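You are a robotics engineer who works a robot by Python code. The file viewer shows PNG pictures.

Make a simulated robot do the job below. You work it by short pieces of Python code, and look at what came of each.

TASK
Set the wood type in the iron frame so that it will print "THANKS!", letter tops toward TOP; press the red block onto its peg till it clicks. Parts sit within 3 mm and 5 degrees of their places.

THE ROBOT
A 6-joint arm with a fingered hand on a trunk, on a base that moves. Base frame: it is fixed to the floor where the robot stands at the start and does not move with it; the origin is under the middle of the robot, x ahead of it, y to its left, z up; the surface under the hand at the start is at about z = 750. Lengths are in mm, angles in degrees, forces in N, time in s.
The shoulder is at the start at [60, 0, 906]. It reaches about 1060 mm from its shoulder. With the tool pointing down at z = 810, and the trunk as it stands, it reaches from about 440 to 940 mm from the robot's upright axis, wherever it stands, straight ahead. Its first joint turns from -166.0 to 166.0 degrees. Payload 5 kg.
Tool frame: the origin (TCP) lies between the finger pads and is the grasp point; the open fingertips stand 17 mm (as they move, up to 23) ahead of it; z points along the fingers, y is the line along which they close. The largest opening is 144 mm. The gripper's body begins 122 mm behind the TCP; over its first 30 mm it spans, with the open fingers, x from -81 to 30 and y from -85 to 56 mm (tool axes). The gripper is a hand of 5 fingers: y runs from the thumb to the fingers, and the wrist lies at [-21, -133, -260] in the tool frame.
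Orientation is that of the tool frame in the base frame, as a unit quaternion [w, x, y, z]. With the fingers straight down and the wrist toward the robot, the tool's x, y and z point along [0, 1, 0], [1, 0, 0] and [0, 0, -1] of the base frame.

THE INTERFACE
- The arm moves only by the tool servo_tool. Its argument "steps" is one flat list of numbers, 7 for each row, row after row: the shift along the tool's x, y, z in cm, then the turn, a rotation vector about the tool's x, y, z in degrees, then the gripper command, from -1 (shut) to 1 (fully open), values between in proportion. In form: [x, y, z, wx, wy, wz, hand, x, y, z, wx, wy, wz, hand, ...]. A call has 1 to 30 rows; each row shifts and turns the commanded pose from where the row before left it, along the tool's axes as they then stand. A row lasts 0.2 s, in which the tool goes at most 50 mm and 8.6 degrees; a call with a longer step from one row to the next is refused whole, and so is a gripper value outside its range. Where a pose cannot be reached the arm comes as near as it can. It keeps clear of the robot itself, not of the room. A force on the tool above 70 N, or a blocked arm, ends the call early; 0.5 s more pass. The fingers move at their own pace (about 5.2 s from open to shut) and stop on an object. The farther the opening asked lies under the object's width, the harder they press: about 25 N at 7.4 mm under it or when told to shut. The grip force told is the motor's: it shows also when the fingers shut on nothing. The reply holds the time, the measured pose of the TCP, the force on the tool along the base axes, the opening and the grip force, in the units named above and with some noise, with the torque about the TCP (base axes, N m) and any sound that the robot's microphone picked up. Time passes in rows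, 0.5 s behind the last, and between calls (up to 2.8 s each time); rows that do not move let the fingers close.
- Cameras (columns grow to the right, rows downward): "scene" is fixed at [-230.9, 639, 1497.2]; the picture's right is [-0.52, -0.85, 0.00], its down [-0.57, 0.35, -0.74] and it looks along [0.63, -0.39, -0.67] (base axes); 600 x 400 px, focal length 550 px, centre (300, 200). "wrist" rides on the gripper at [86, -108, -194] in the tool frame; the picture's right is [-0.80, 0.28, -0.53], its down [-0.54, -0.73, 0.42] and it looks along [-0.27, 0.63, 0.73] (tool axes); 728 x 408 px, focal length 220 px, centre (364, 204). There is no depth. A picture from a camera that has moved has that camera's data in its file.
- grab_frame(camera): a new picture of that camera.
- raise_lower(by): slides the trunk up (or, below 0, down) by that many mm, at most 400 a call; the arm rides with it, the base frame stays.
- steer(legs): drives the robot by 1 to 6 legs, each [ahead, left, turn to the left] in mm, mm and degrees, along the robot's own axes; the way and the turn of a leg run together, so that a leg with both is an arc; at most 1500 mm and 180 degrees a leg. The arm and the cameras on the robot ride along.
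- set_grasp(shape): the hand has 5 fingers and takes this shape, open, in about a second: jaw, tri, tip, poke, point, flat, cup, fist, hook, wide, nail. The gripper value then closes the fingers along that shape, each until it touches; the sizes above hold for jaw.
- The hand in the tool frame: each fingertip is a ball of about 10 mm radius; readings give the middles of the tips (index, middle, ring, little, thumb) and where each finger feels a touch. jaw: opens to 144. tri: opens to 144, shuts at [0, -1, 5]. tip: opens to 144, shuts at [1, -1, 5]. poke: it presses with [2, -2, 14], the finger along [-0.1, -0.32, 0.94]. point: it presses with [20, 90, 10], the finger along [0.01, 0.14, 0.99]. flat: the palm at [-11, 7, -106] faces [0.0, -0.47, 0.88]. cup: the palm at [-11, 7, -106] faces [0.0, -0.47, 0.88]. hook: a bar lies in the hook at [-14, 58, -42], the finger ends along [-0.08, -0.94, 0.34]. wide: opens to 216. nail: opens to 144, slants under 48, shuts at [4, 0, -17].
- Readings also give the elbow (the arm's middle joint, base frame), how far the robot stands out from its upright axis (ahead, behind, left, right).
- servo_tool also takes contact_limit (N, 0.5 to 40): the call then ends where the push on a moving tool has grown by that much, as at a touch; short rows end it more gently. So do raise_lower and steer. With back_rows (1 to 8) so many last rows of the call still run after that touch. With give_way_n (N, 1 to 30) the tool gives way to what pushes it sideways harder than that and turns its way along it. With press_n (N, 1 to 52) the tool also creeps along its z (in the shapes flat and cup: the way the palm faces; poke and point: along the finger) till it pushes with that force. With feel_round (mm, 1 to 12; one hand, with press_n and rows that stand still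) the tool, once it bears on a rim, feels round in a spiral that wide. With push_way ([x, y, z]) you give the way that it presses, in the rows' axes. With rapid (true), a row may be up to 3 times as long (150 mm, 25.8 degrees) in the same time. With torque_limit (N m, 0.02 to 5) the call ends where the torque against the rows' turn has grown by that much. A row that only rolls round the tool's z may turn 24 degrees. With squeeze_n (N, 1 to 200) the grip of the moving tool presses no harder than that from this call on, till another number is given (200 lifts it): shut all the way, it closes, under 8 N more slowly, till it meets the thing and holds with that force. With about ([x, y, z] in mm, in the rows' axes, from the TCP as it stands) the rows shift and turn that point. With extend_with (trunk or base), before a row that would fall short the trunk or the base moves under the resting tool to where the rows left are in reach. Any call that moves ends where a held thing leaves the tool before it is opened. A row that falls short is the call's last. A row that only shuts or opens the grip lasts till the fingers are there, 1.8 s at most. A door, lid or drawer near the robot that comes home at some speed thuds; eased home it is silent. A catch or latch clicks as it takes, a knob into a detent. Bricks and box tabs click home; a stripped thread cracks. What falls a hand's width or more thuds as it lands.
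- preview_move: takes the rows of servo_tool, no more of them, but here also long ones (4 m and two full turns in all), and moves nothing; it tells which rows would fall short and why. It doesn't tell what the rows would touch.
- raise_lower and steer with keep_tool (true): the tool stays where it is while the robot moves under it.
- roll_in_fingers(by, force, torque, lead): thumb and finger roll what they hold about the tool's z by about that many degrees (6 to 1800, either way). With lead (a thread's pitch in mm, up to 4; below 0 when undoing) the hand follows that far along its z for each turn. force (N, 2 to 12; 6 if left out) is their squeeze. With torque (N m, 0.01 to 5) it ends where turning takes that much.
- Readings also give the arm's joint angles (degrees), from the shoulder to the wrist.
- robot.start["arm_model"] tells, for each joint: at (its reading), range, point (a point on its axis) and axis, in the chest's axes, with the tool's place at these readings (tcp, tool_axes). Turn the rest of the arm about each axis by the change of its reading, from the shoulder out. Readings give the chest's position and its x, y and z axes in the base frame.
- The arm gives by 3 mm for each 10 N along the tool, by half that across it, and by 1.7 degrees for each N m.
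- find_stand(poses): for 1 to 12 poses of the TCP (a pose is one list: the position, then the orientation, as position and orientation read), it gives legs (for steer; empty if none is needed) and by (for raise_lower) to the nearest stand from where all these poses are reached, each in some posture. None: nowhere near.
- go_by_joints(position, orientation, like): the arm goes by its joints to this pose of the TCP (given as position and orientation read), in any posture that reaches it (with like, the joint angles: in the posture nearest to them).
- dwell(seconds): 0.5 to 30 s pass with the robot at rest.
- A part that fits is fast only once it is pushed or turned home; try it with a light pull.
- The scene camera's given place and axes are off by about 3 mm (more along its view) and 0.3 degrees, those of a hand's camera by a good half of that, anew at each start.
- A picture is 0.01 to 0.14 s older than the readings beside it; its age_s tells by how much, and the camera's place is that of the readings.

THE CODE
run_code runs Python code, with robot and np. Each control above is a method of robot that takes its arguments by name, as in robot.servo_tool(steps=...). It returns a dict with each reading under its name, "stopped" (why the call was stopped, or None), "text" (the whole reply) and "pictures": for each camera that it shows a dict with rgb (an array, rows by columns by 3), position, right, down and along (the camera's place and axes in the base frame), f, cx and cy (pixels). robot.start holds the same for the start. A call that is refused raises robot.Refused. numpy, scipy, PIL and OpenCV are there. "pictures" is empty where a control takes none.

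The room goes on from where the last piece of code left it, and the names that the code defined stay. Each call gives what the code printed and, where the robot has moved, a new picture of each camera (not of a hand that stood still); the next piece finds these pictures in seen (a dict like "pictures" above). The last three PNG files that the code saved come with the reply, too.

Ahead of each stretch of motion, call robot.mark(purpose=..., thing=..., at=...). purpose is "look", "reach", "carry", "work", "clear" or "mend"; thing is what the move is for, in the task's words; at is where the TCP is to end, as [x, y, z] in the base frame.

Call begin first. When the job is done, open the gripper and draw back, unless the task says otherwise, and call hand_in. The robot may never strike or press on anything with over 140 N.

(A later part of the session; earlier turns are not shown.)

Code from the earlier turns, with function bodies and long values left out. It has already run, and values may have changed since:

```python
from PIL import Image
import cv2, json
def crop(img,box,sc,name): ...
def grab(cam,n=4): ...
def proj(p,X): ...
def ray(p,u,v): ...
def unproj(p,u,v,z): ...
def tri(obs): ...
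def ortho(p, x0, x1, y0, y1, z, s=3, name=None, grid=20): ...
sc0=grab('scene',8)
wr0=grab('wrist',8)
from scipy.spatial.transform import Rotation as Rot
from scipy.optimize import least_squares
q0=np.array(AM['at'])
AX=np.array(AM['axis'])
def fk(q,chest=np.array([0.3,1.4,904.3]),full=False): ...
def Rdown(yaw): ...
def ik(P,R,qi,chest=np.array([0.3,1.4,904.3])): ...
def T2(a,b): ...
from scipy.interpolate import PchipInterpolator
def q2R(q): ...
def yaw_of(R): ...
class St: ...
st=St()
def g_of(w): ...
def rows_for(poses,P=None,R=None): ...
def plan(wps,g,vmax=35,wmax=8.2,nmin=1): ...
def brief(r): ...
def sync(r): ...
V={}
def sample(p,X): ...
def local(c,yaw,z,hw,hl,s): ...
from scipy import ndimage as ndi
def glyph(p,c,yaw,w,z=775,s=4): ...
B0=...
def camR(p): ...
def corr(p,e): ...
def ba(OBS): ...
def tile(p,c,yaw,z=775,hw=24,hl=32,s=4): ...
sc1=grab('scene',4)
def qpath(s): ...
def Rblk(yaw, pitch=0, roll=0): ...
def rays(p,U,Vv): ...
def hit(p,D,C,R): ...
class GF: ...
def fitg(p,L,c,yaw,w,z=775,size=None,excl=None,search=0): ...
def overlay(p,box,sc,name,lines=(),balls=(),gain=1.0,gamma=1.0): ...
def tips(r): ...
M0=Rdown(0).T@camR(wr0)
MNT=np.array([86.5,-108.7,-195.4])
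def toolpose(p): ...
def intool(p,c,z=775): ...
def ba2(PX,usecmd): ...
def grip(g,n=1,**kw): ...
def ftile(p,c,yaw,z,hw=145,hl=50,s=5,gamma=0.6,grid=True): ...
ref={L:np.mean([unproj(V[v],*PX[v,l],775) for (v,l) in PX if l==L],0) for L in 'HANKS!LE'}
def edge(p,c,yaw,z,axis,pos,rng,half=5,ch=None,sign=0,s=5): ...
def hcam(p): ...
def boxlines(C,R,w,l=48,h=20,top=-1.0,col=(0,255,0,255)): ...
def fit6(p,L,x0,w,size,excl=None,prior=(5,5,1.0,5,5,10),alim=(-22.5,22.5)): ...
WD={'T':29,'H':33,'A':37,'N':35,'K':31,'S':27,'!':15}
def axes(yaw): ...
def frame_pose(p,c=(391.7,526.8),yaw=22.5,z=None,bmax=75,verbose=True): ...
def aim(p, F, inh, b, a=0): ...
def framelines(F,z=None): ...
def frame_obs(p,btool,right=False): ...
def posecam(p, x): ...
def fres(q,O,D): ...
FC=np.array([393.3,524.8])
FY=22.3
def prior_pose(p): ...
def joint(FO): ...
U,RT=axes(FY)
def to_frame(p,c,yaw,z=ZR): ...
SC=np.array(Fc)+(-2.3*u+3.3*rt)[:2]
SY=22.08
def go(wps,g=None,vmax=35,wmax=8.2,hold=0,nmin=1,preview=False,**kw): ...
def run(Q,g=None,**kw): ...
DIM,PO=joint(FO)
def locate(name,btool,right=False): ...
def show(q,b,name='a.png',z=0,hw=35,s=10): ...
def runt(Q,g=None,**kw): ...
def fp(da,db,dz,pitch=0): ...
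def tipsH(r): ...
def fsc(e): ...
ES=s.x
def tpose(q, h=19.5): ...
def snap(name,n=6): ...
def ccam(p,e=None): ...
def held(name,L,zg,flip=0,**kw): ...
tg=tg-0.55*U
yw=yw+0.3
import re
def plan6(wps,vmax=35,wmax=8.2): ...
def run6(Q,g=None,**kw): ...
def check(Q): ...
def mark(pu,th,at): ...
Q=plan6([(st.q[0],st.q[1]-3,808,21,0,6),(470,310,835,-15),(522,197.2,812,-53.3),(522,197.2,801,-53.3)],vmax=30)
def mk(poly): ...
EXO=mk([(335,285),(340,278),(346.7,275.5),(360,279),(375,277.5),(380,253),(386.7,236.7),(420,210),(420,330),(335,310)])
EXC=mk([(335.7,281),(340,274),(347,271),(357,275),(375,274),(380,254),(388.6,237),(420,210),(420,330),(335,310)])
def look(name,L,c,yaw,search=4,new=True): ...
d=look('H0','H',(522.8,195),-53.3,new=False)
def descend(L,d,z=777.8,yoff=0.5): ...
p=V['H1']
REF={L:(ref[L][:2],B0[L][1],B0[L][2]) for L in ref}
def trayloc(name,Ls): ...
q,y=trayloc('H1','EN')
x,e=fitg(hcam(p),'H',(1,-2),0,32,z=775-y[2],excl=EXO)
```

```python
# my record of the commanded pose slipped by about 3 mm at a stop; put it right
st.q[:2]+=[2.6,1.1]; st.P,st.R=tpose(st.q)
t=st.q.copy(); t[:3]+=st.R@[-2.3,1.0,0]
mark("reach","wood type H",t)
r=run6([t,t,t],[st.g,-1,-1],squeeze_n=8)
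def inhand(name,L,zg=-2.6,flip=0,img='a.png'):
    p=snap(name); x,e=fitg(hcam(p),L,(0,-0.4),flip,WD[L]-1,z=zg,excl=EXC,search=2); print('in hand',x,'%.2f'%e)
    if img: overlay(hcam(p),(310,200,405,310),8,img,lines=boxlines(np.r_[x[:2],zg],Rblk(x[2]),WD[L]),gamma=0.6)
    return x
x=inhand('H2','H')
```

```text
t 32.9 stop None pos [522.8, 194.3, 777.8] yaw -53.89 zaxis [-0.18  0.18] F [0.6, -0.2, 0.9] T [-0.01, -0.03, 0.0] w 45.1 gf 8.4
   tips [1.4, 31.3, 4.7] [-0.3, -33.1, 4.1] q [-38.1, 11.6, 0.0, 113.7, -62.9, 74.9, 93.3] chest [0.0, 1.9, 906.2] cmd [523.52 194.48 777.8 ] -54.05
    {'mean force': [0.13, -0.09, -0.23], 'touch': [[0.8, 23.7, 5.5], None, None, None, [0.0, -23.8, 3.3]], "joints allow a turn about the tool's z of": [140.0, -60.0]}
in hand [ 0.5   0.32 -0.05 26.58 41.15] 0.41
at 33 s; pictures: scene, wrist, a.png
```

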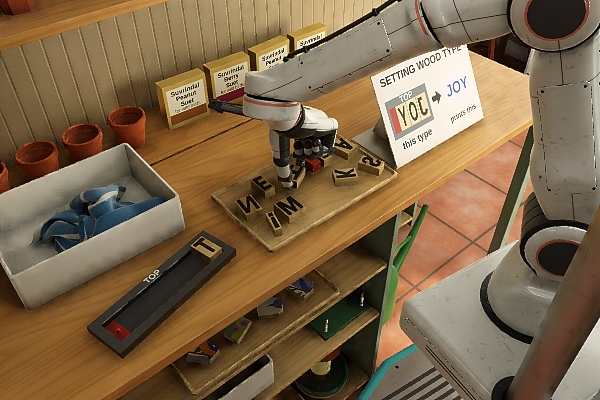

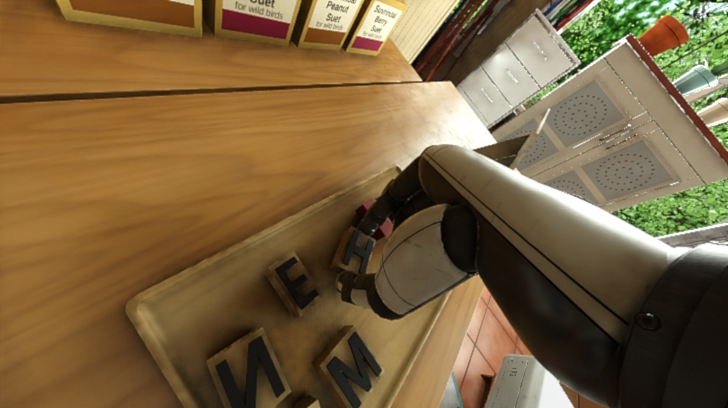

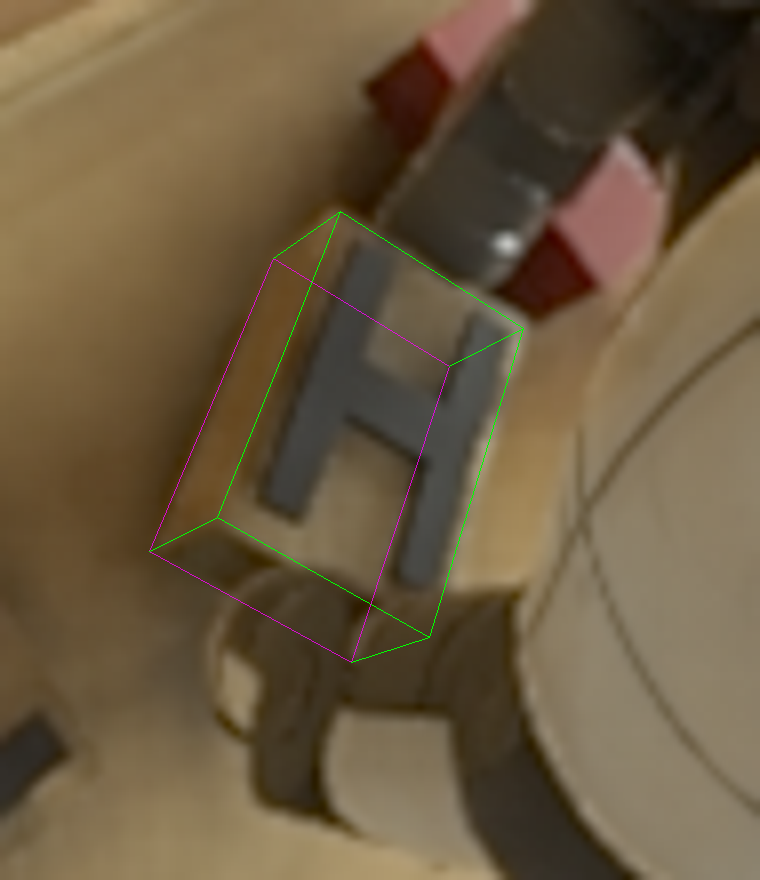

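```python
def fpos(a,b,z): return np.r_[(np.r_[FC,0]+a*U+b*RT)[:2],z]
def carry(L,x,b,yaw=FY,z=790.7,via=None,off=(0.6,0)):
    yw=yaw-((x[2]+90)%180-90)-0.2; t=fpos(off[0],b+off[1],z)-Rdown(yw)@[x[1],x[0],0]
    mid=[(*((st.q[:2]+t[:2])/2),832,(st.yaw+yw)/2)] if via is None else via
    up=[np.r_[st.q[:2],st.q[2]+dz,st.q[3:]] for dz in (2.5,8)]; q0_=st.q.copy(); st.q=up[-1]
    Q=np.vstack([up,plan6([(st.q[0],st.q[1],806,st.yaw)]+mid+[(t[0],t[1],z+20,yw),(*t,yw)],vmax=24)]); st.q=q0_
    assert check(Q)
    mark("carry","wood type "+L if L!='R' else 'red block',(t[0],t[1],784)); return run6(Q)
def held(name,L,zg,flip=0,**kw):
    x,e=fitg(hcam(V[name]),L,(0,-0.5),flip,WD[L]-1,z=zg,excl=EXC,**kw); y=PO[name];R=Rot.from_rotvec(np.radians(y[3:])).as_matrix()
    c=y[:3]+R@[x[0],x[1],zg-21]; u=R@axes(x[2]-flip)[0]; yaw=np.degrees(np.arctan2(u[1],u[0]))
    overlay(hcam(V[name]),(310,200,405,310),8,'b.png',lines=boxlines(np.r_[x[:2],zg],Rblk(x[2]),WD[L]),gamma=0.6)
    print('in hand',x,'%.2f'%e,'| underside a %.2f b %.2f h %.2f yaw %.2f'%(c[0],-c[1],c[2],yaw)); return np.array([c[0],-c[1],c[2],yaw])
r=carry('H',x,64)
p=snap('H3'); q=locate('H3',64); h=held('H3','H',-2.6); show(q,70,z=h[2],hw=45,s=8)
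```

```text
19 every row is in reach
t 37.3 stop None pos [416.4, 465.6, 792.9] yaw 22.33 zaxis [-0.35  0.1 ] F [0.9, -0.8, -0.3] T [0.01, -0.03, 0.02] w 45.9 gf 7.8
   tips [1.4, 31.3, 4.7] [0.1, -32.3, 4.4] q [-58.2, 9.6, 0.0, 114.1, -50.9, 36.9, 57.5] chest [-0.3, 2.3, 906.2] cmd [417.8  465.33 790.7 ] 22.15
    {'touch': [[1.2, 24.5, 5.3], None, None, None, [-0.1, -22.6, 3.1]], "joints allow a turn about the tool's z of": [190.0, -10.0]}
tool in frame [  0.01 -64.56  28.04   0.43   0.33  -0.06] cmd [  0.1  -64.32  26.7   -0.     0.    -0.15] rms 0.61
in hand [ 1.03  0.12  0.73 26.84 41.13] 0.30 | underside a 0.91 b 64.26 h 4.44 yaw 0.67
at 37 s; pictures: scene, wrist, b.png, a.png
```

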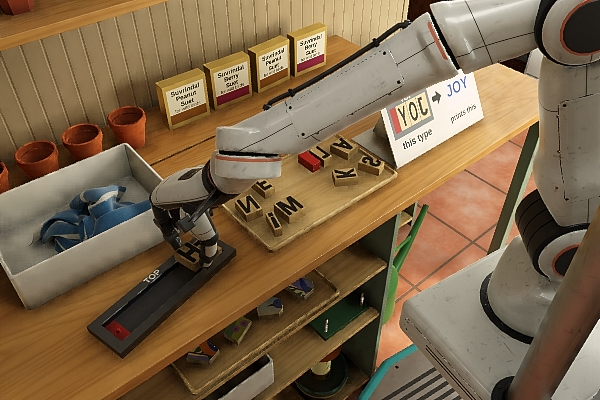

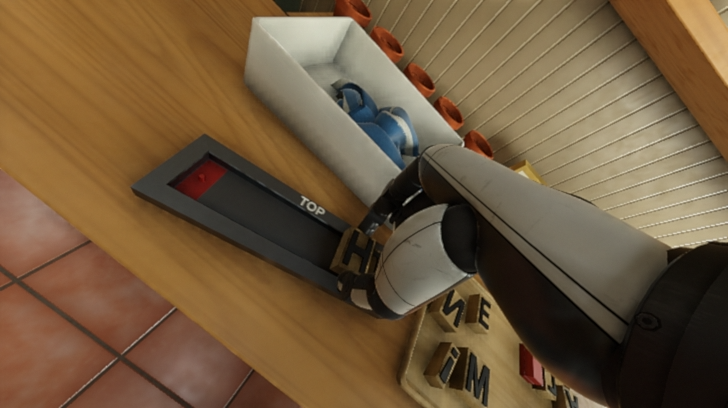

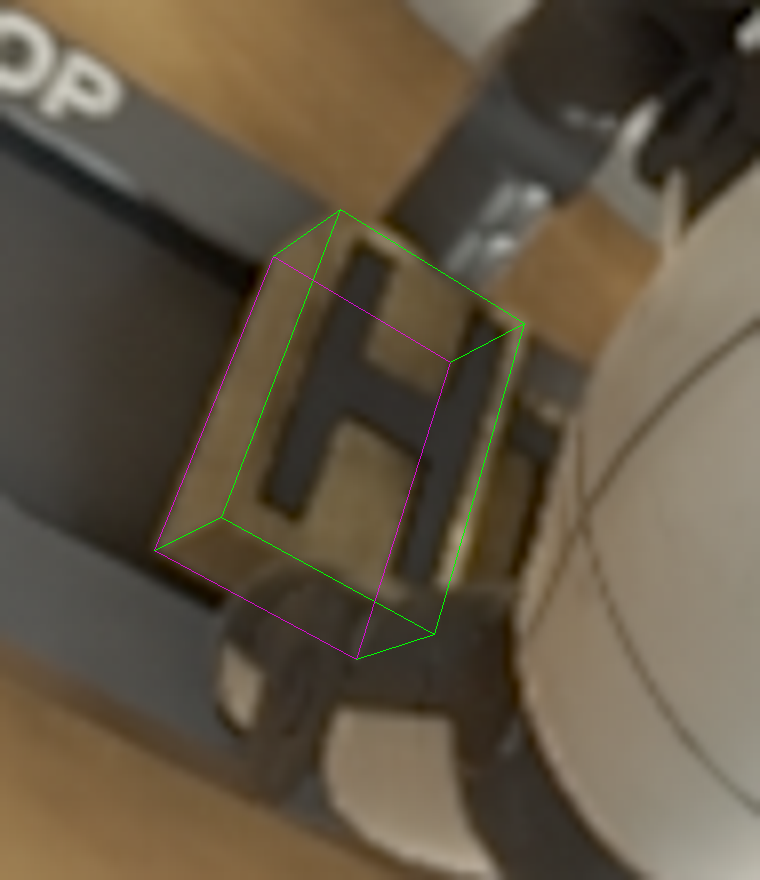

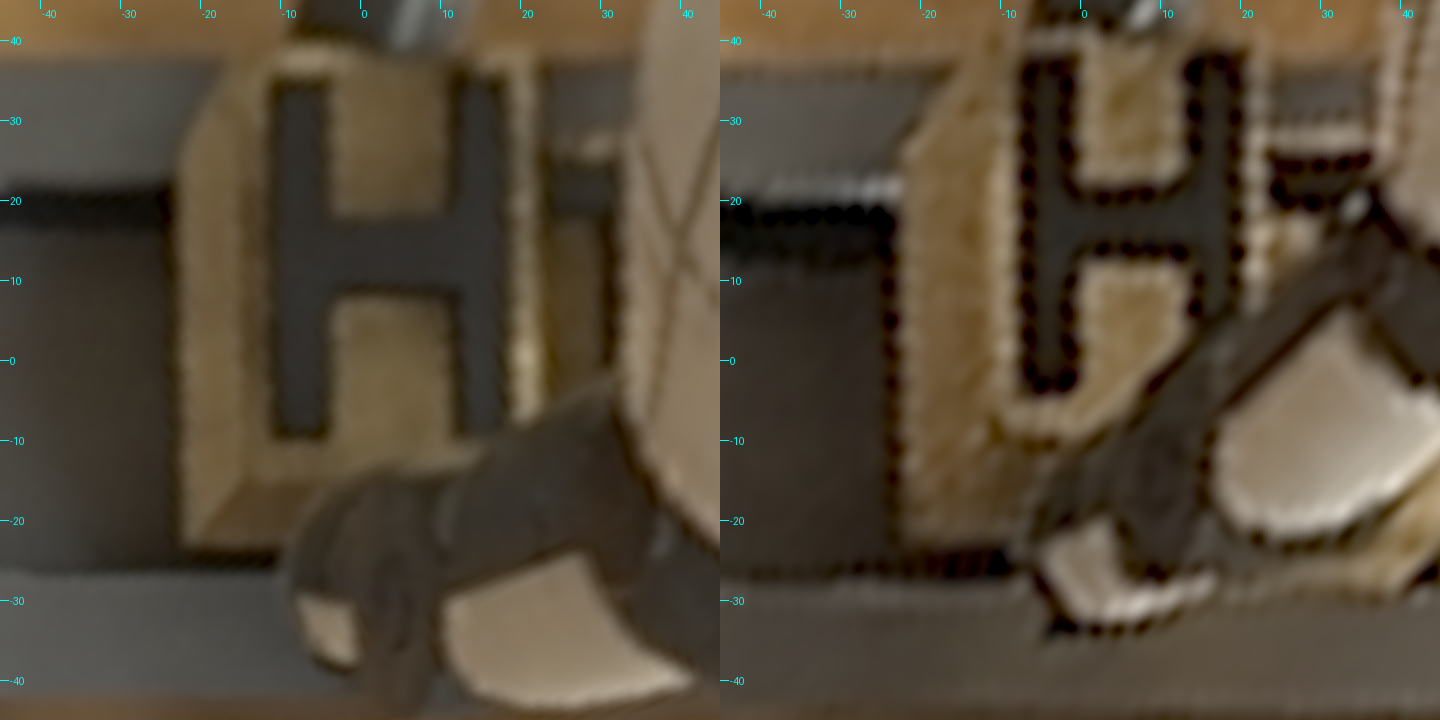

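```python
def lower(da,db,dyaw,zend=783.8,step=1.3,lim=2.5):
    t=st.q.copy(); t[:3]+=da*U+db*RT; t[3]+=dyaw; n=int(np.ceil((t[2]-zend)/step))
    Q=[np.r_[t[:2],z,t[3:]] for z in np.linspace(t[2]-0.3,zend,n+1)]
    return run6(Q,contact_limit=lim)
mark("carry","wood type H",fpos(0,69.5,784))
r=lower(-0.7,0,-0.7)
p=snap('H4'); q=locate('H4',64); h=held('H4','H',-2.6); show(q,70,z=0,hw=45,s=8)
```

```text
t 39.0 stop None pos [415.2, 464.4, 784.1] yaw 21.60 zaxis [-0.32 -0.06] F [0.9, -0.1, -0.8] T [0.01, 0.0, 0.01] w 46.2 gf 8.1
   tips [1.4, 31.3, 4.7] [0.1, -32.3, 4.4] q [-58.5, 10.3, 0.0, 114.4, -52.3, 36.8, 60.0] chest [-0.2, 2.3, 906.2] cmd [417.15 465.07 783.8 ] 21.45
    {'touch': [[1.1, 25.1, 4.7], None, None, None, [0.4, -24.0, 3.9]], "joints allow a turn about the tool's z of": [190.0, -10.0]}
tool in frame [ -1.21 -64.3   20.39   0.35   0.47  -0.51] cmd [ -0.6  -64.32  19.8   -0.    -0.    -0.85] rms 0.60
in hand [ 1.39  0.08  0.86 26.83 40.99] 0.29 | underside a -0.01 b 64.09 h -3.22 yaw 0.36
at 39 s; pictures: scene, wrist, b.png, a.png
```

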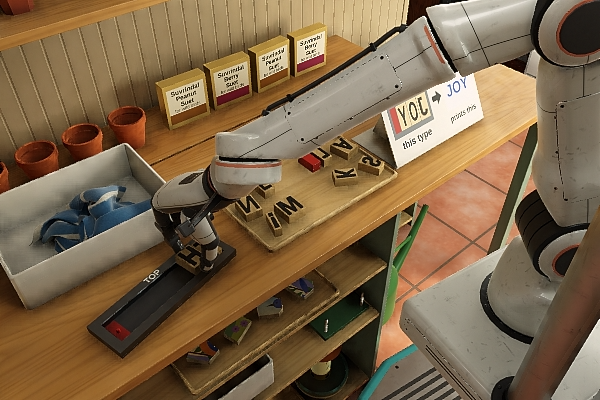

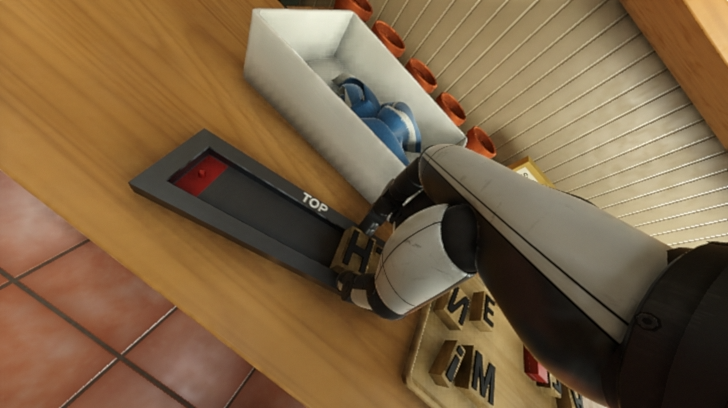

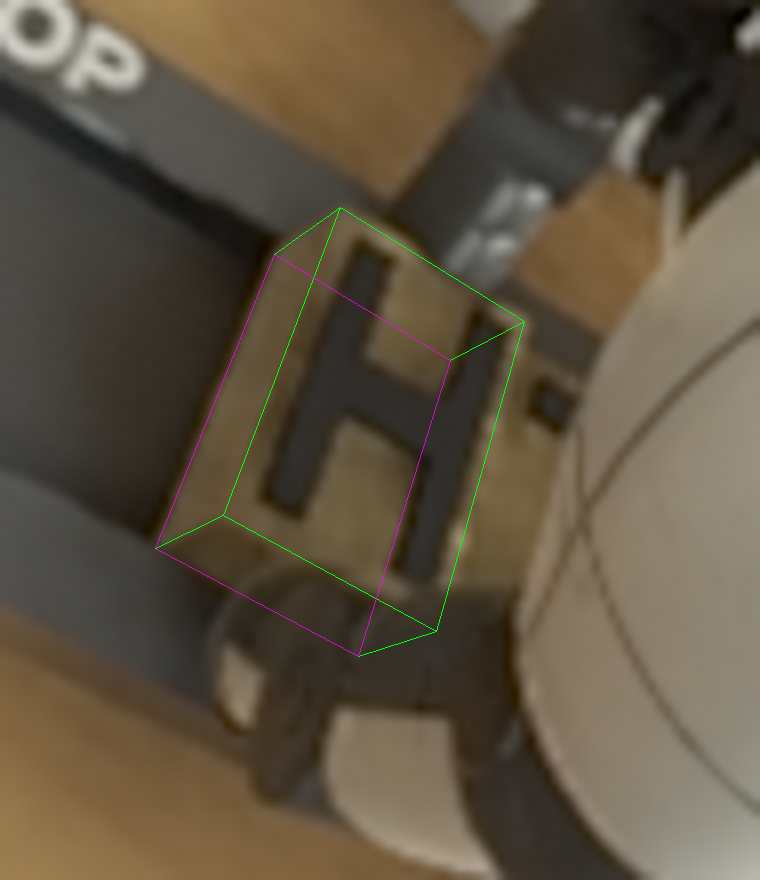

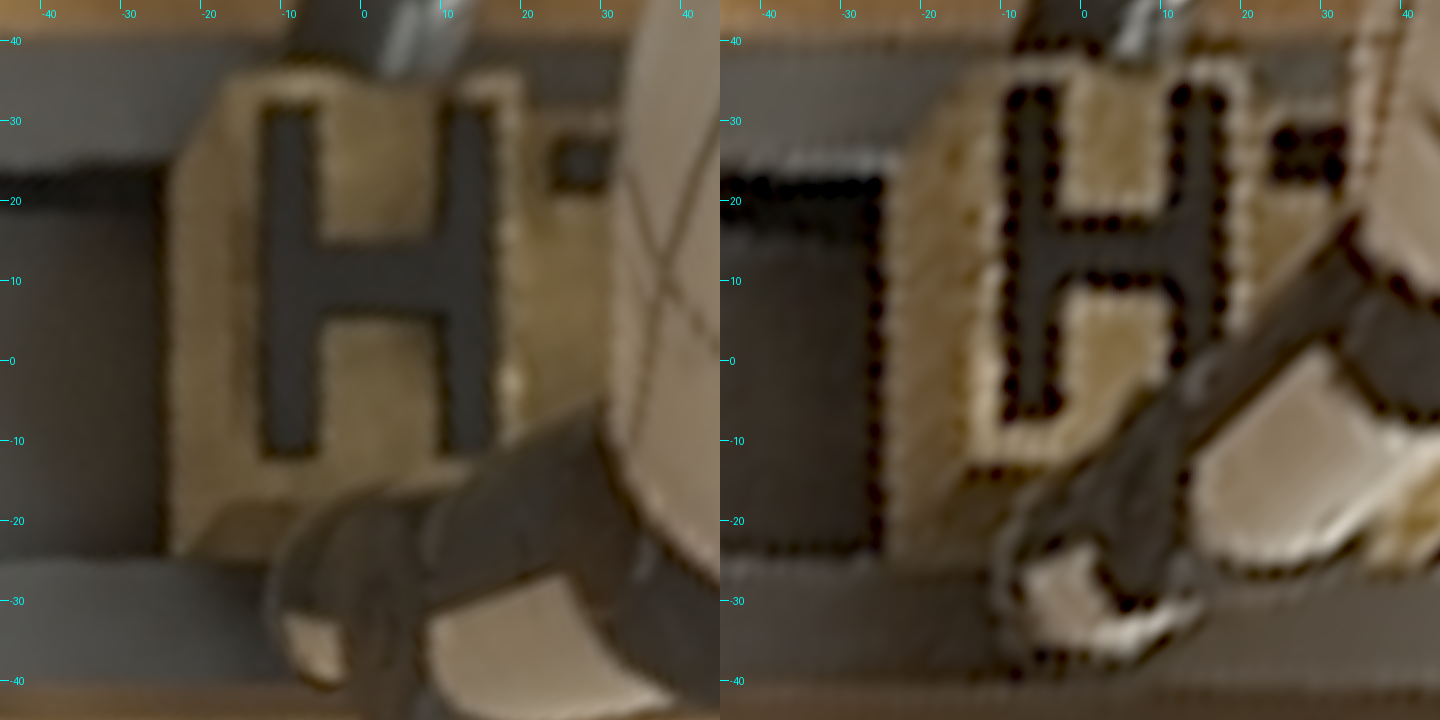

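```python
def slide(db,da=0,dz=0,lim=2.5):
    n=max(2,int(np.ceil(abs(db)/1.6))); t=st.q.copy()
    return run6([np.r_[t[:3]+(db*RT+da*U+[0,0,dz])*k/n,t[3:]] for k in range(1,n+1)],contact_limit=lim)
r=slide(5.8,0.3,-0.3)
p=snap('H5'); q=locate('H5',69); h=held('H5','H',-2.6)
assert abs(h[1]-69.6)<1.3
mark("clear","wood type H",st.P)
r=grip(g_of(54))
p=snap('H6'); q=locate('H6',69); print(fitg(q,'H',(0,-69.5),0,32,z=11,search=2,excl=EXO)); show(q,80,z=10,hw=45,s=8)
```

```text
t 40.1 stop None pos [418.2, 459.1, 784.8] yaw 21.60 zaxis [-0.25  0.03] F [0.7, 0.0, -0.5] T [0.0, 0.01, 0.01] w 46.3 gf 7.6
   tips [1.4, 31.3, 4.7] [0.1, -32.3, 4.4] q [-58.0, 9.8, 0.0, 115.0, -52.1, 36.3, 59.7] chest [-0.2, 2.3, 906.2] cmd [419.63 459.81 783.5 ] 21.45
    {'touch': [[0.6, 25.3, 4.8], None, None, None, [0.0, -23.3, 3.9]], "joints allow a turn about the tool's z of": [190.0, -10.0]}
tool in frame [ -1.11 -69.4   20.17   0.32   0.32  -0.51] cmd [ -0.3  -70.12  19.5   -0.    -0.    -0.85] rms 0.63
in hand [ 1.46  0.15  0.58 26.87 40.93] 0.30 | underside a 0.22 b 69.14 h -3.44 yaw 0.07
t 41.4 stop None pos [418.1, 459.1, 784.8] yaw 21.60 zaxis [-0.25  0.03] F [0.0, -0.8, -0.5] T [0.0, -0.01, 0.03] w 54.6 gf 0.0
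   tips [0.0, 35.0, 4.8] [1.0, -37.7, 4.5] q [-58.0, 9.8, 0.0, 115.0, -52.1, 36.3, 59.7] chest [-0.3, 2.3, 906.2] cmd [419.63 459.81 783.5 ] 21.45
    {'mean force': [0.09, 0.12, -0.25], "joints allow a turn about the tool's z of": [190.0, -10.0]}
tool in frame [ -0.97 -69.16  19.54   0.25   0.04  -0.55] cmd [ -0.3  -70.12  19.5   -0.    -0.    -0.85] rms 0.51
(array([  0.14, -68.39,   0.01,  26.76,  40.41]), np.float64(0.23649308693232954))
at 41 s; pictures: scene, wrist, b.png, a.png
```

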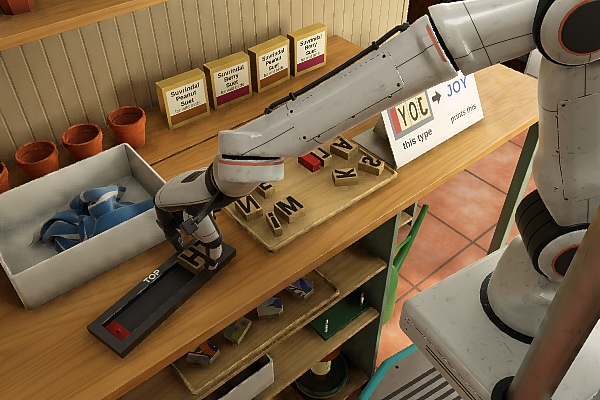

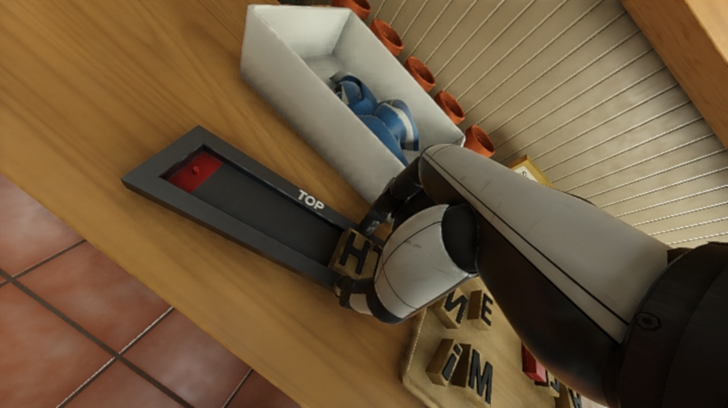

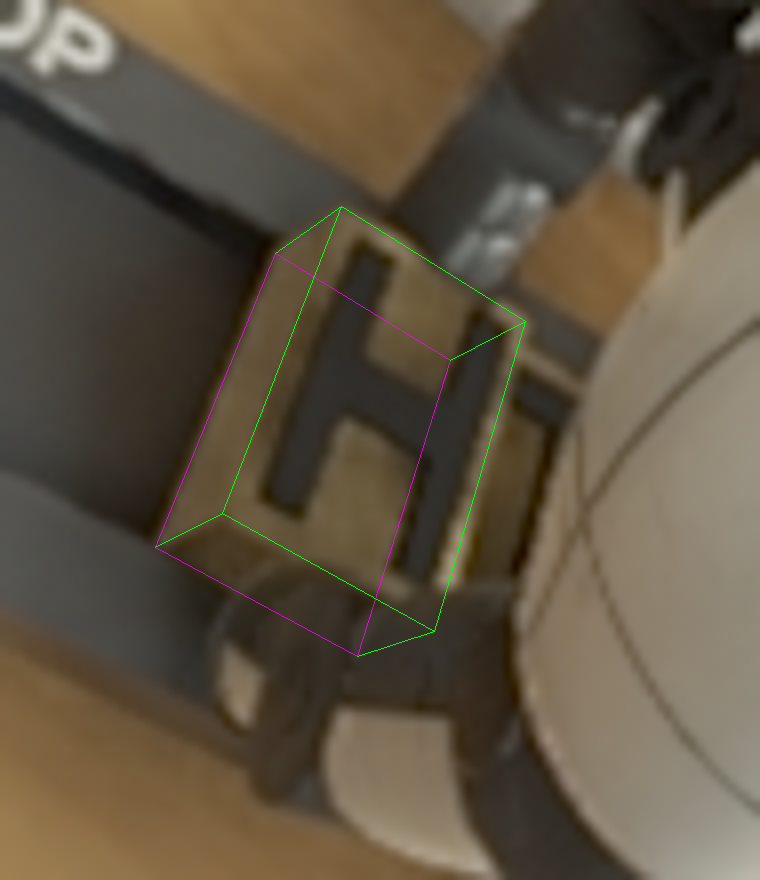

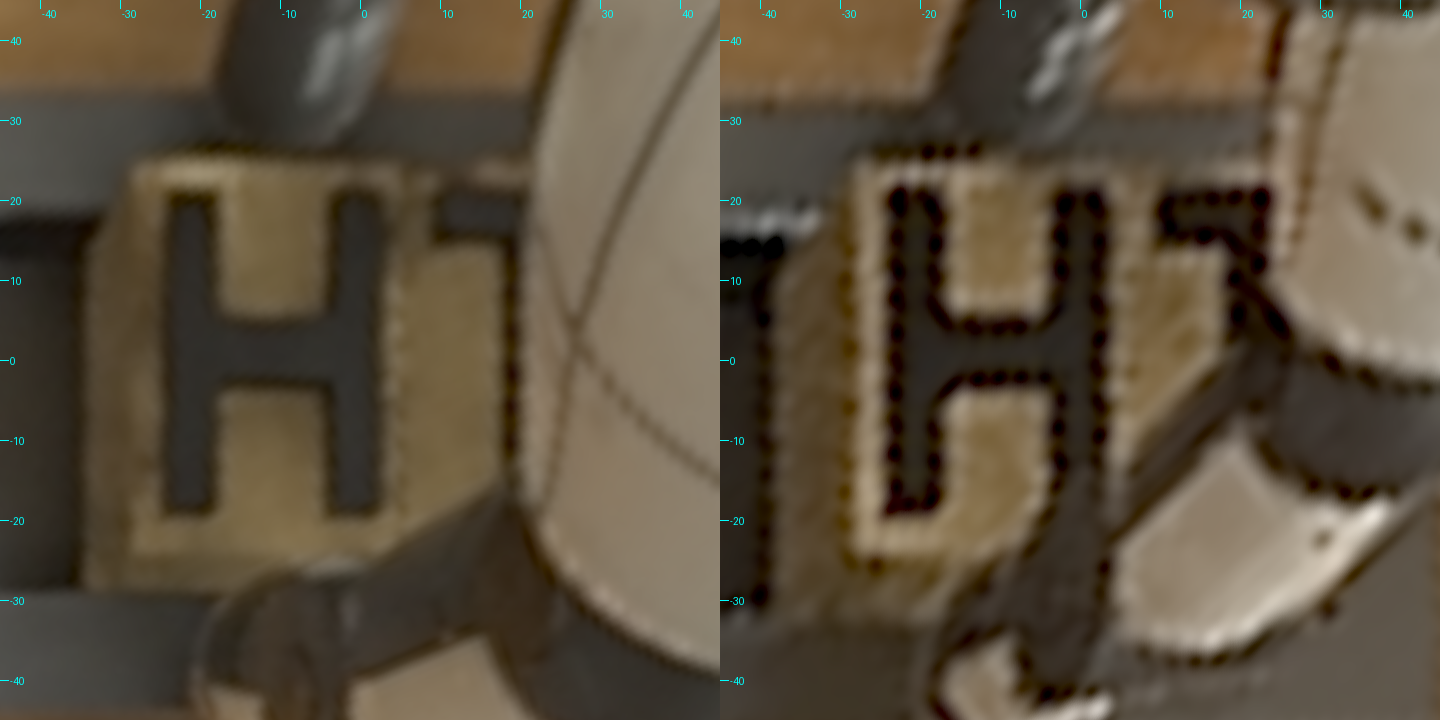

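```python
scC=corr(sc0,ES)
def line3(obs,x0):
    def f(x):
        A=np.array([x[0],0,x[2]]);d=np.array([x[1],1,0]);r=[]
        for p,u,v in obs:
            n=np.cross(d,A-p['position']);n/=np.linalg.norm(n);r.append(ray(p,u,v)@n*p['f'])
        return r
    s=least_squares(f,x0);print(s.x,s.fun)
line3([(scC,0,121/2.4),(scC,405/2.4,0),(wr0,740/2,0),(wr0,1135/2,367/2),(V['T3'],590,0),(V['T3'],728,212),(V['T9'],630,0),(V['T9'],686,245)],[760,-0.14,1090])
print(tri([(scC,891/2.4,186/2.4),(V['a1'],391,163)]))
q=V['a2']['r']['joint angles'];P,R,pts=fk(np.array(q),full=True)
def axes_at(q):
    R=np.eye(3);out=[]
    for i in range(7):
        out.append(R@AX[i])
        if i!=2: R=R@Rot.from_rotvec(AX[i]/np.linalg.norm(AX[i])*np.radians(q[i]-q0[i])).as_matrix()
    return out
ax=axes_at(q);print(pts[5],ax[4],ax[5],ax[6])
overlay(corr(sc1,ES),(170,0,400,200),5,'a.png',balls=[(pts[5],50),(pts[5],75),(pts[5],100)],lines=[([pts[5]-100*ax[5],pts[5]],(255,0,0,255)),([pts[5],pts[5]+100*ax[5]],(0,0,255,255)),([pts[4],pts[5],pts[6]],(0,255,255,255))])
for z in (778,801,830):
    qa,e=ik(np.array([547.7,52.4,z]),Rdown(-161.9),np.array(q));P,R,pts=fk(qa,full=True);ax=axes_at(qa);print(qa,e,pts[5],ax[4],ax[5],ax[6])
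crop(V['a1']['rgb'],(330,130,470,260),7,'b.png'); crop(V['T3']['rgb'],(500,0,728,260),4,'c.png')
```

```text
[ 864.06   -0.21 1066.44] [-1.52  1.71 -1.74  1.45  2.82  4.37 -6.32  1.78]
(array([562.71, -17.43, 910.52]), [array([-0.14,  0.3 ]), array([ 0.3 , -0.29])])
[ 518.07  292.76 1074.69] [ 0.75  0.48 -0.45] [-0.17  0.55 -0.82] [-0.44 -0.41 -0.8 ]
[-10.54  33.96   0.    81.08 -49.85 127.17 127.82] 2.5477948657574356e-13 [ 667.82  113.94 1038.23] [ 0.89  0.17 -0.42] [ 0.07  0.58 -0.81] [-0.57 -0.19 -0.8 ]
[-10.54  32.72   0.    79.68 -52.76 131.6  124.74] 2.5206770717781366e-13 [ 667.81  113.94 1061.24] [ 0.91  0.17 -0.38] [ 0.1   0.55 -0.83] [-0.57 -0.19 -0.8 ]
[-10.54  31.39   0.    77.57 -57.12 137.78 120.17] 3.016148898060433e-13 [ 667.81  113.95 1090.24] [ 0.93  0.17 -0.32] [ 0.15  0.51 -0.85] [-0.57 -0.19 -0.8 ]
at 41 s; pictures: a.png, b.png, c.png
```

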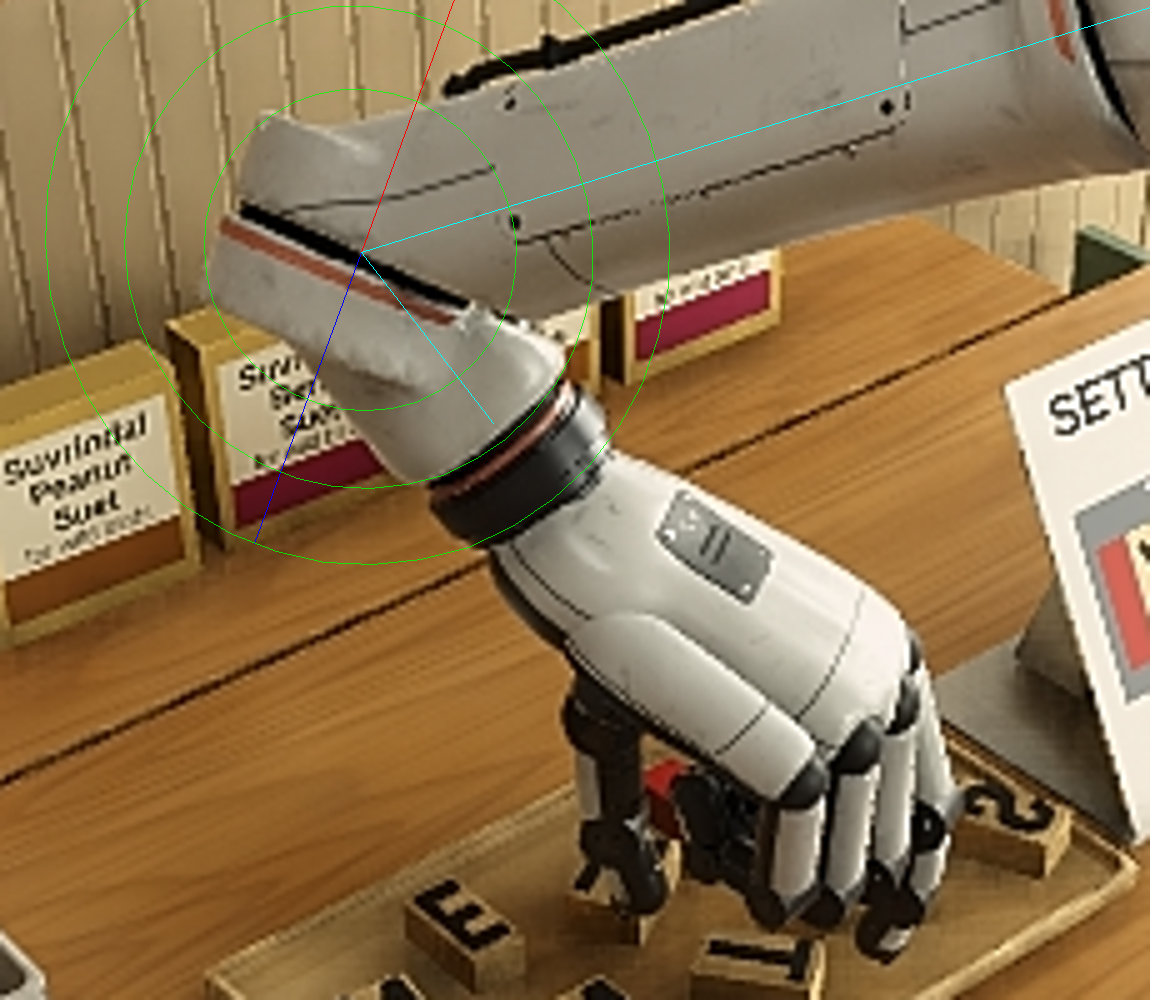

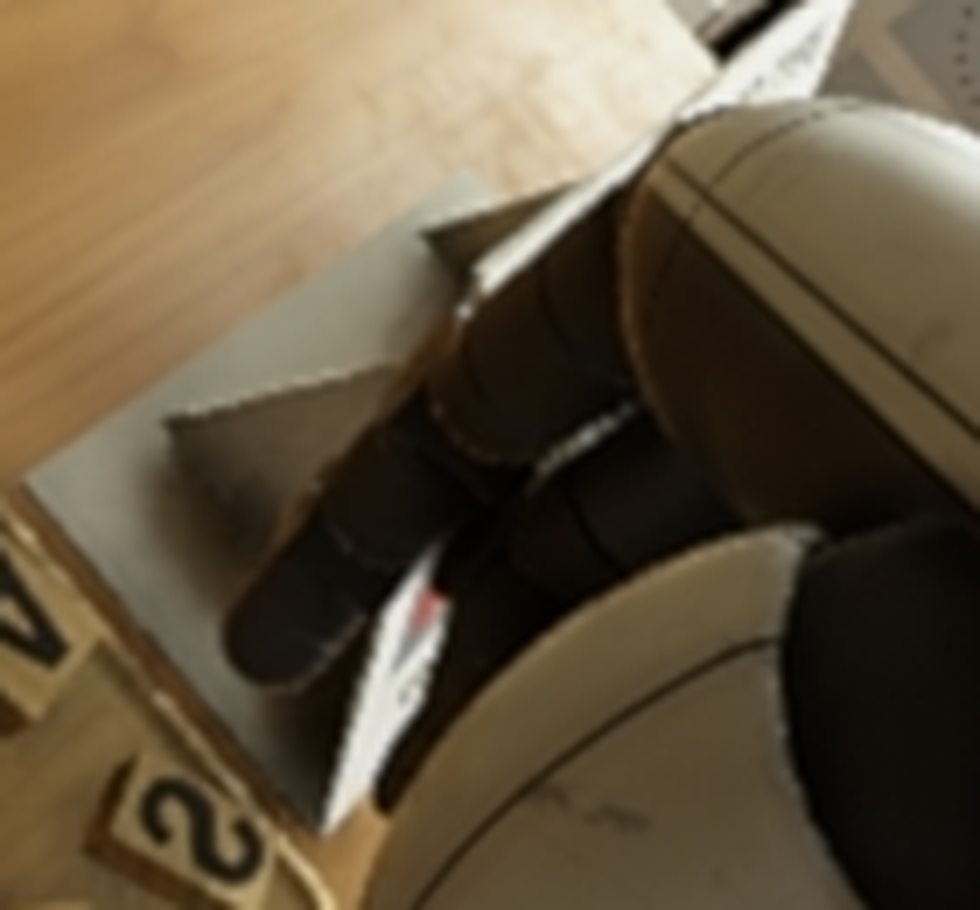

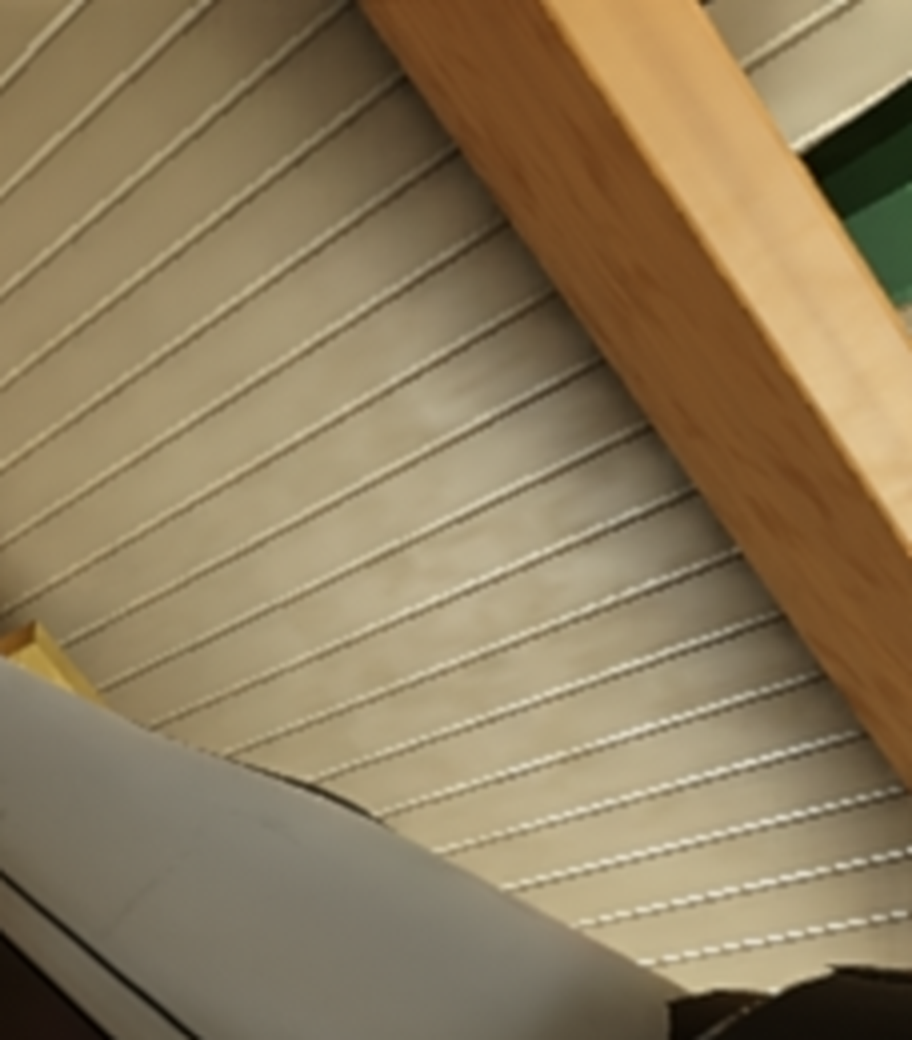

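```python
line3([(scC,0,121/2.4),(scC,405/2.4,0),(wr0,740/2,0),(wr0,1135/2,367/2),(V['T3'],635,0),(V['T3'],728,139)],[760,-0.14,1090])
print(tri([(scC,891/2.4,186/2.4),(V['a1'],398.3,168.6)]))
# rough hand model: spheres in the tool frame
HS=[((0,37,5),10),((8,50,-18),11),((14,58,-42),11),((20,50,-90),14),((0,-39,4),12),((2,-50,-20),14),((8,-52,-52),18),((12,-45,-90),22),((8,-45,-135),25),
    ((-5,45,-32),13),((-30,45,-36),13),((-55,42,-45),13),((-68,40,-90),14),((-25,45,-92),16),((10,5,-125),22),((-60,5,-125),22),((-55,-40,-160),24),((-21,-85,-195),42),((-21,-133,-260),56),((86,-108,-194),28),((50,-100,-200),15)]
HC=np.array([c for c,_ in HS],float);HR=np.array([r_ for _,r_ in HS])
cBL=np.array([442.6,-18,753]);cBR=np.array([488.3,-326,753]);cUP=np.array([101,15,171.])
CARD=np.array([cBL+(cBR-cBL)*s+cUP*t for s in np.linspace(0,1,40) for t in np.linspace(0,1,40)])
BOX=np.array([[511-0.145*(y-442),y,z] for y in np.arange(442,735,5) for z in np.arange(755,841,5)]+[[511+d,442+0.13*d,839] for d in range(0,210,5)])
SHELF=np.array([[765-0.14*y,y,z] for y in np.arange(-250,700,10) for z in (1085,1110)])
def clear(Q):
    out={}
    for nm,O in [('card',CARD),('box',BOX),('shelf',SHELF)]:
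        m=[]
        for q in Q:
            P,R=tpose(q);C=P+HC@R.T;D=np.linalg.norm(C[:,None]-O[None],axis=2).min(1)-HR;m.append((D.min(),D.argmin()))
        i=int(np.argmin([a for a,_ in m]));out[nm]=(round(float(m[i][0])),'row',i,'part',int(m[i][1]))
    print(out);return min(v[0] for v in out.values())
Q=plan6([(st.q[0],st.q[1],808,st.yaw),(470,270,830,-75),(545,75,818,-158),(547.7,52.4,801,-161.9)],vmax=32)
check(Q);clear(Q);clear([(547.7,52.4,778,-161.9)]);clear([(468.7,37.8,778,-149.5)]);clear([(*fpos(0,b,783),22) for b in (100,60,30,0)])
```

```text
[ 808.19   -0.16 1080.47] [ 0.03  0.12 -0.31  0.21 -0.14  0.25]
(array([545.27,  -3.41, 924.47]), [array([ 0.12, -0.27]), array([-0.27,  0.25])])
27 every row is in reach
{'card': (15, 'row', 26, 'part', 3), 'box': (22, 'row', 3, 'part', 2), 'shelf': (26, 'row', 24, 'part', 18)}
{'card': (12, 'row', 0, 'part', 3), 'box': (318, 'row', 0, 'part', 15), 'shelf': (38, 'row', 0, 'part', 18)}
{'card': (28, 'row', 0, 'part', 1), 'box': (324, 'row', 0, 'part', 18), 'shelf': (124, 'row', 0, 'part', 18)}
{'card': (367, 'row', 0, 'part', 16), 'box': (16, 'row', 0, 'part', 2), 'shelf': (285, 'row', 0, 'part', 15)}
at 41 s; pictures: scene, wrist
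```

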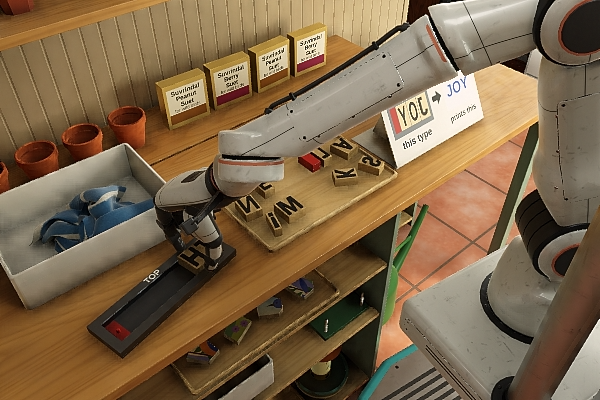

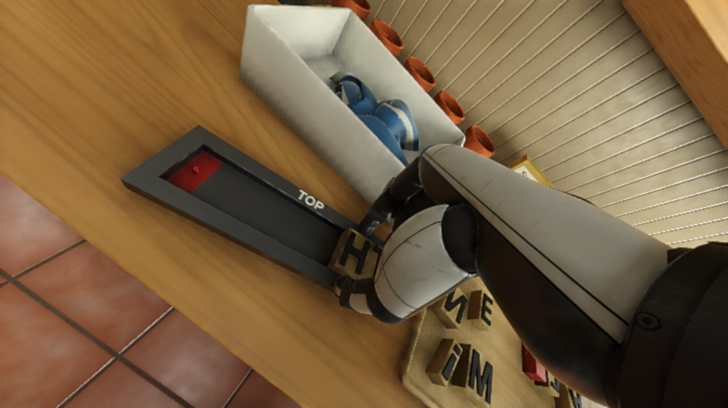

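```python
SHELF=np.array([[808-0.16*y,y,z] for y in np.arange(-250,700,10) for z in (1080,1105)])
Q=plan6([(st.q[0],st.q[1],808,st.yaw),(470,270,830,-75),(546,62,820,-160),(547.7,52.8,801,-161.9)],vmax=32)
assert check(Q) and clear(Q)>10
mark("reach","wood type A",(547.7,52.4,777.8))
r=run6(Q,g_of(58))
d=look('A0','A',(547.7,52.4),-161.9)
s1=grab('scene',6); overlay(s1,(290,40,440,190),6,'a.png',gamma=0.8)
qs=to_frame(s1,SC,SY); Image.fromarray(ftile(qs,(0,0),0,10)).save('b.png')
for L,b in [('T',100.5),('H',68.5)]: print(L,fitg(qs,L,(0,-b),0,WD[L]-1,z=11))
```

```text
27 every row is in reach
{'card': (15, 'row', 26, 'part', 3), 'box': (22, 'row', 3, 'part', 2), 'shelf': (66, 'row', 25, 'part', 18)}
t 47.4 stop None pos [547.3, 50.6, 800.0] yaw -161.61 zaxis [-0.44  0.18] F [-0.6, 0.2, 0.4] T [0.0, 0.0, 0.0] w 59.4 gf 0.0
   tips [0.2, 39.1, 4.9] [-0.6, -40.4, 3.9] q [-10.5, 32.6, 0.0, 80.0, -52.8, 131.6, 124.3] chest [2.2, 1.2, 905.2] cmd [547.7  52.8 801. ] -161.9
    {"joints allow a turn about the tool's z of": [50.0, -150.0]}
A [ 546.19   55.41 -161.99   30.51   39.48] 0.33 rel [-0.62  3.65 -0.35] z 800.5
A [ 546.93   56.52 -162.14   30.52   39.43] 0.33 rel [-0.77  3.72 -0.24] z 801.0
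T (array([   0.4 , -100.69,   -0.06,   22.12,   40.11]), np.float64(0.2542349494918419))
H (array([  0.32, -69.03,  -0.2 ,  28.14,  40.8 ]), np.float64(0.2237714516980504))
at 47 s; pictures: scene, wrist, a.png, b.png
```

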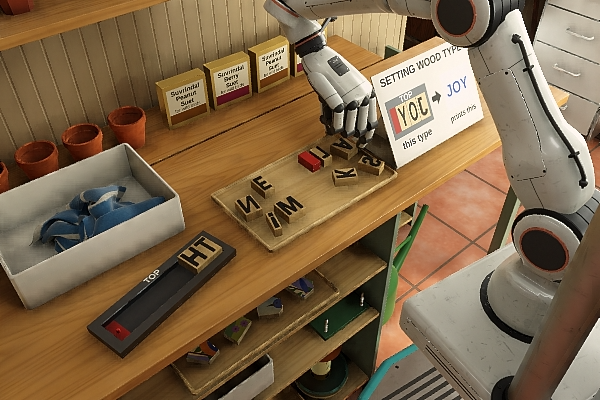

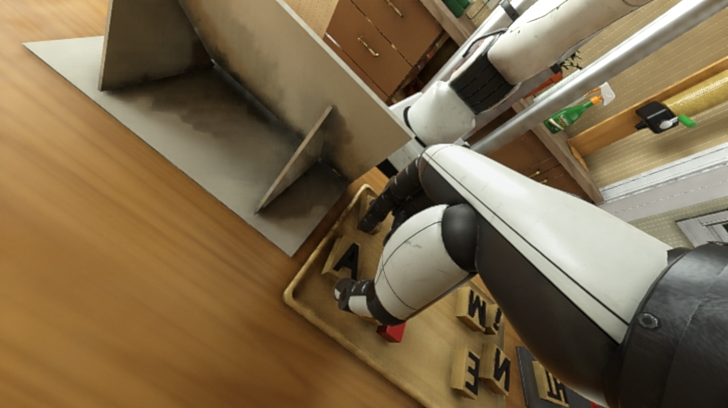

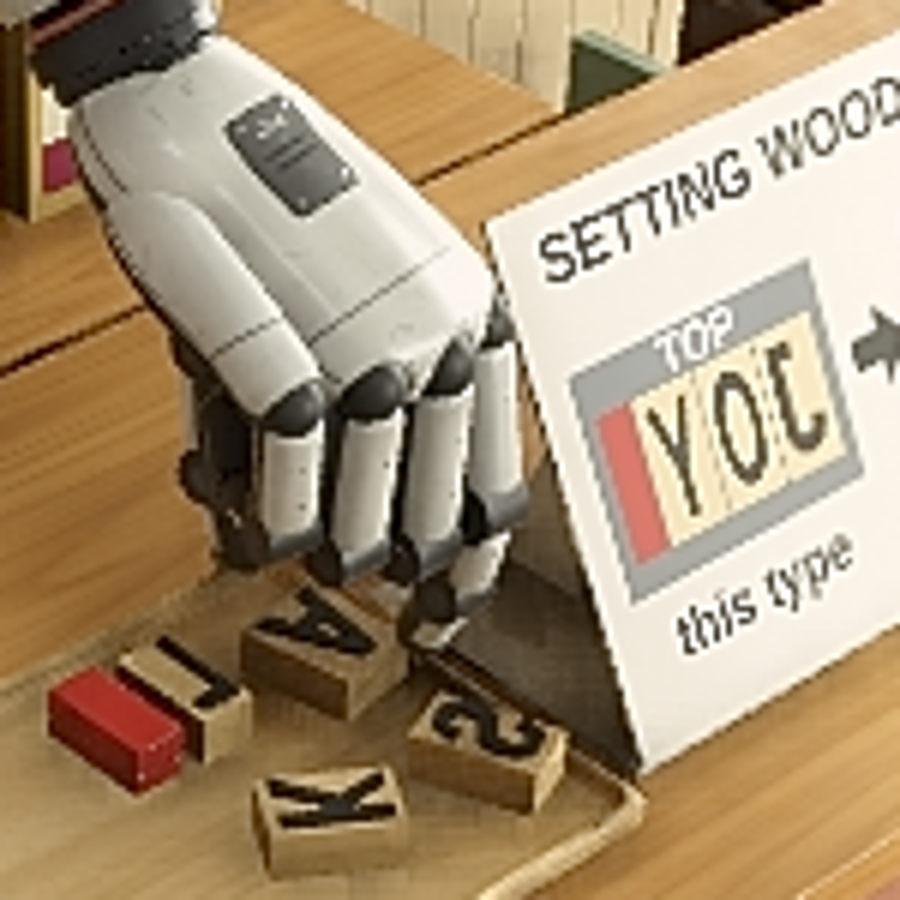

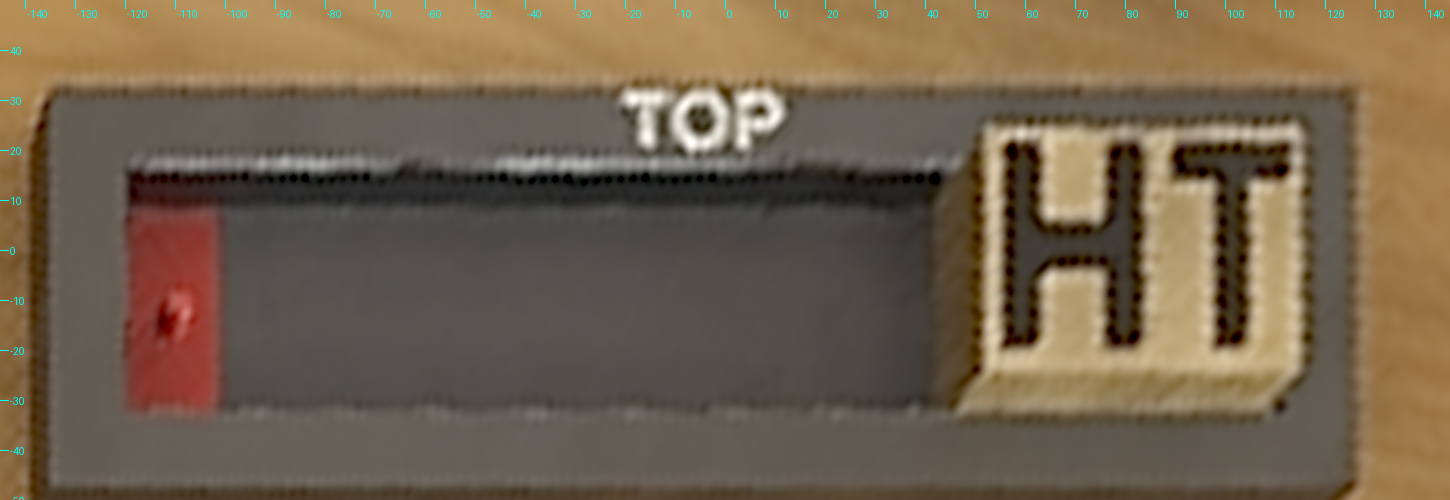

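```python
r=descend('A',d+[-0.5,-1.2,0],yoff=0.5)
def pre(name,L,flip=0):
    p=snap(name); z=np.mean([toolpose(p)[0][2],st.last['position'][2],st.q[2]])
    x,e=fitg(hcam(p),L,(0.5,-0.4),flip,WD[L]-1,z=775-z,excl=EXO,search=4); print('z %.1f'%z,x,'%.2f'%e)
    overlay(hcam(p),(310,200,405,310),8,'a.png',lines=boxlines(np.r_[x[:2],775-z],Rblk(x[2]),WD[L]),gamma=0.6); return x,z
x,z=pre('A1','A')
```

```text
t 48.6 stop None pos [547.4, 54.3, 778.1] yaw -162.18 zaxis [-0.32 -0.05] F [-0.4, 0.0, -0.1] T [0.0, -0.02, -0.01] w 59.4 gf 0.1
   tips [0.2, 39.1, 4.9] [-0.6, -40.4, 3.9] q [-10.7, 34.0, 0.0, 81.2, -49.7, 127.4, 127.9] chest [2.3, 1.3, 905.2] cmd [547.11  55.06 777.8 ] -162.2
    {"joints allow a turn about the tool's z of": [50.0, -150.0]}
z 777.6 [ 0.45 -1.53  0.19 31.54 39.53] 0.36
at 49 s; pictures: scene, wrist, a.png
```

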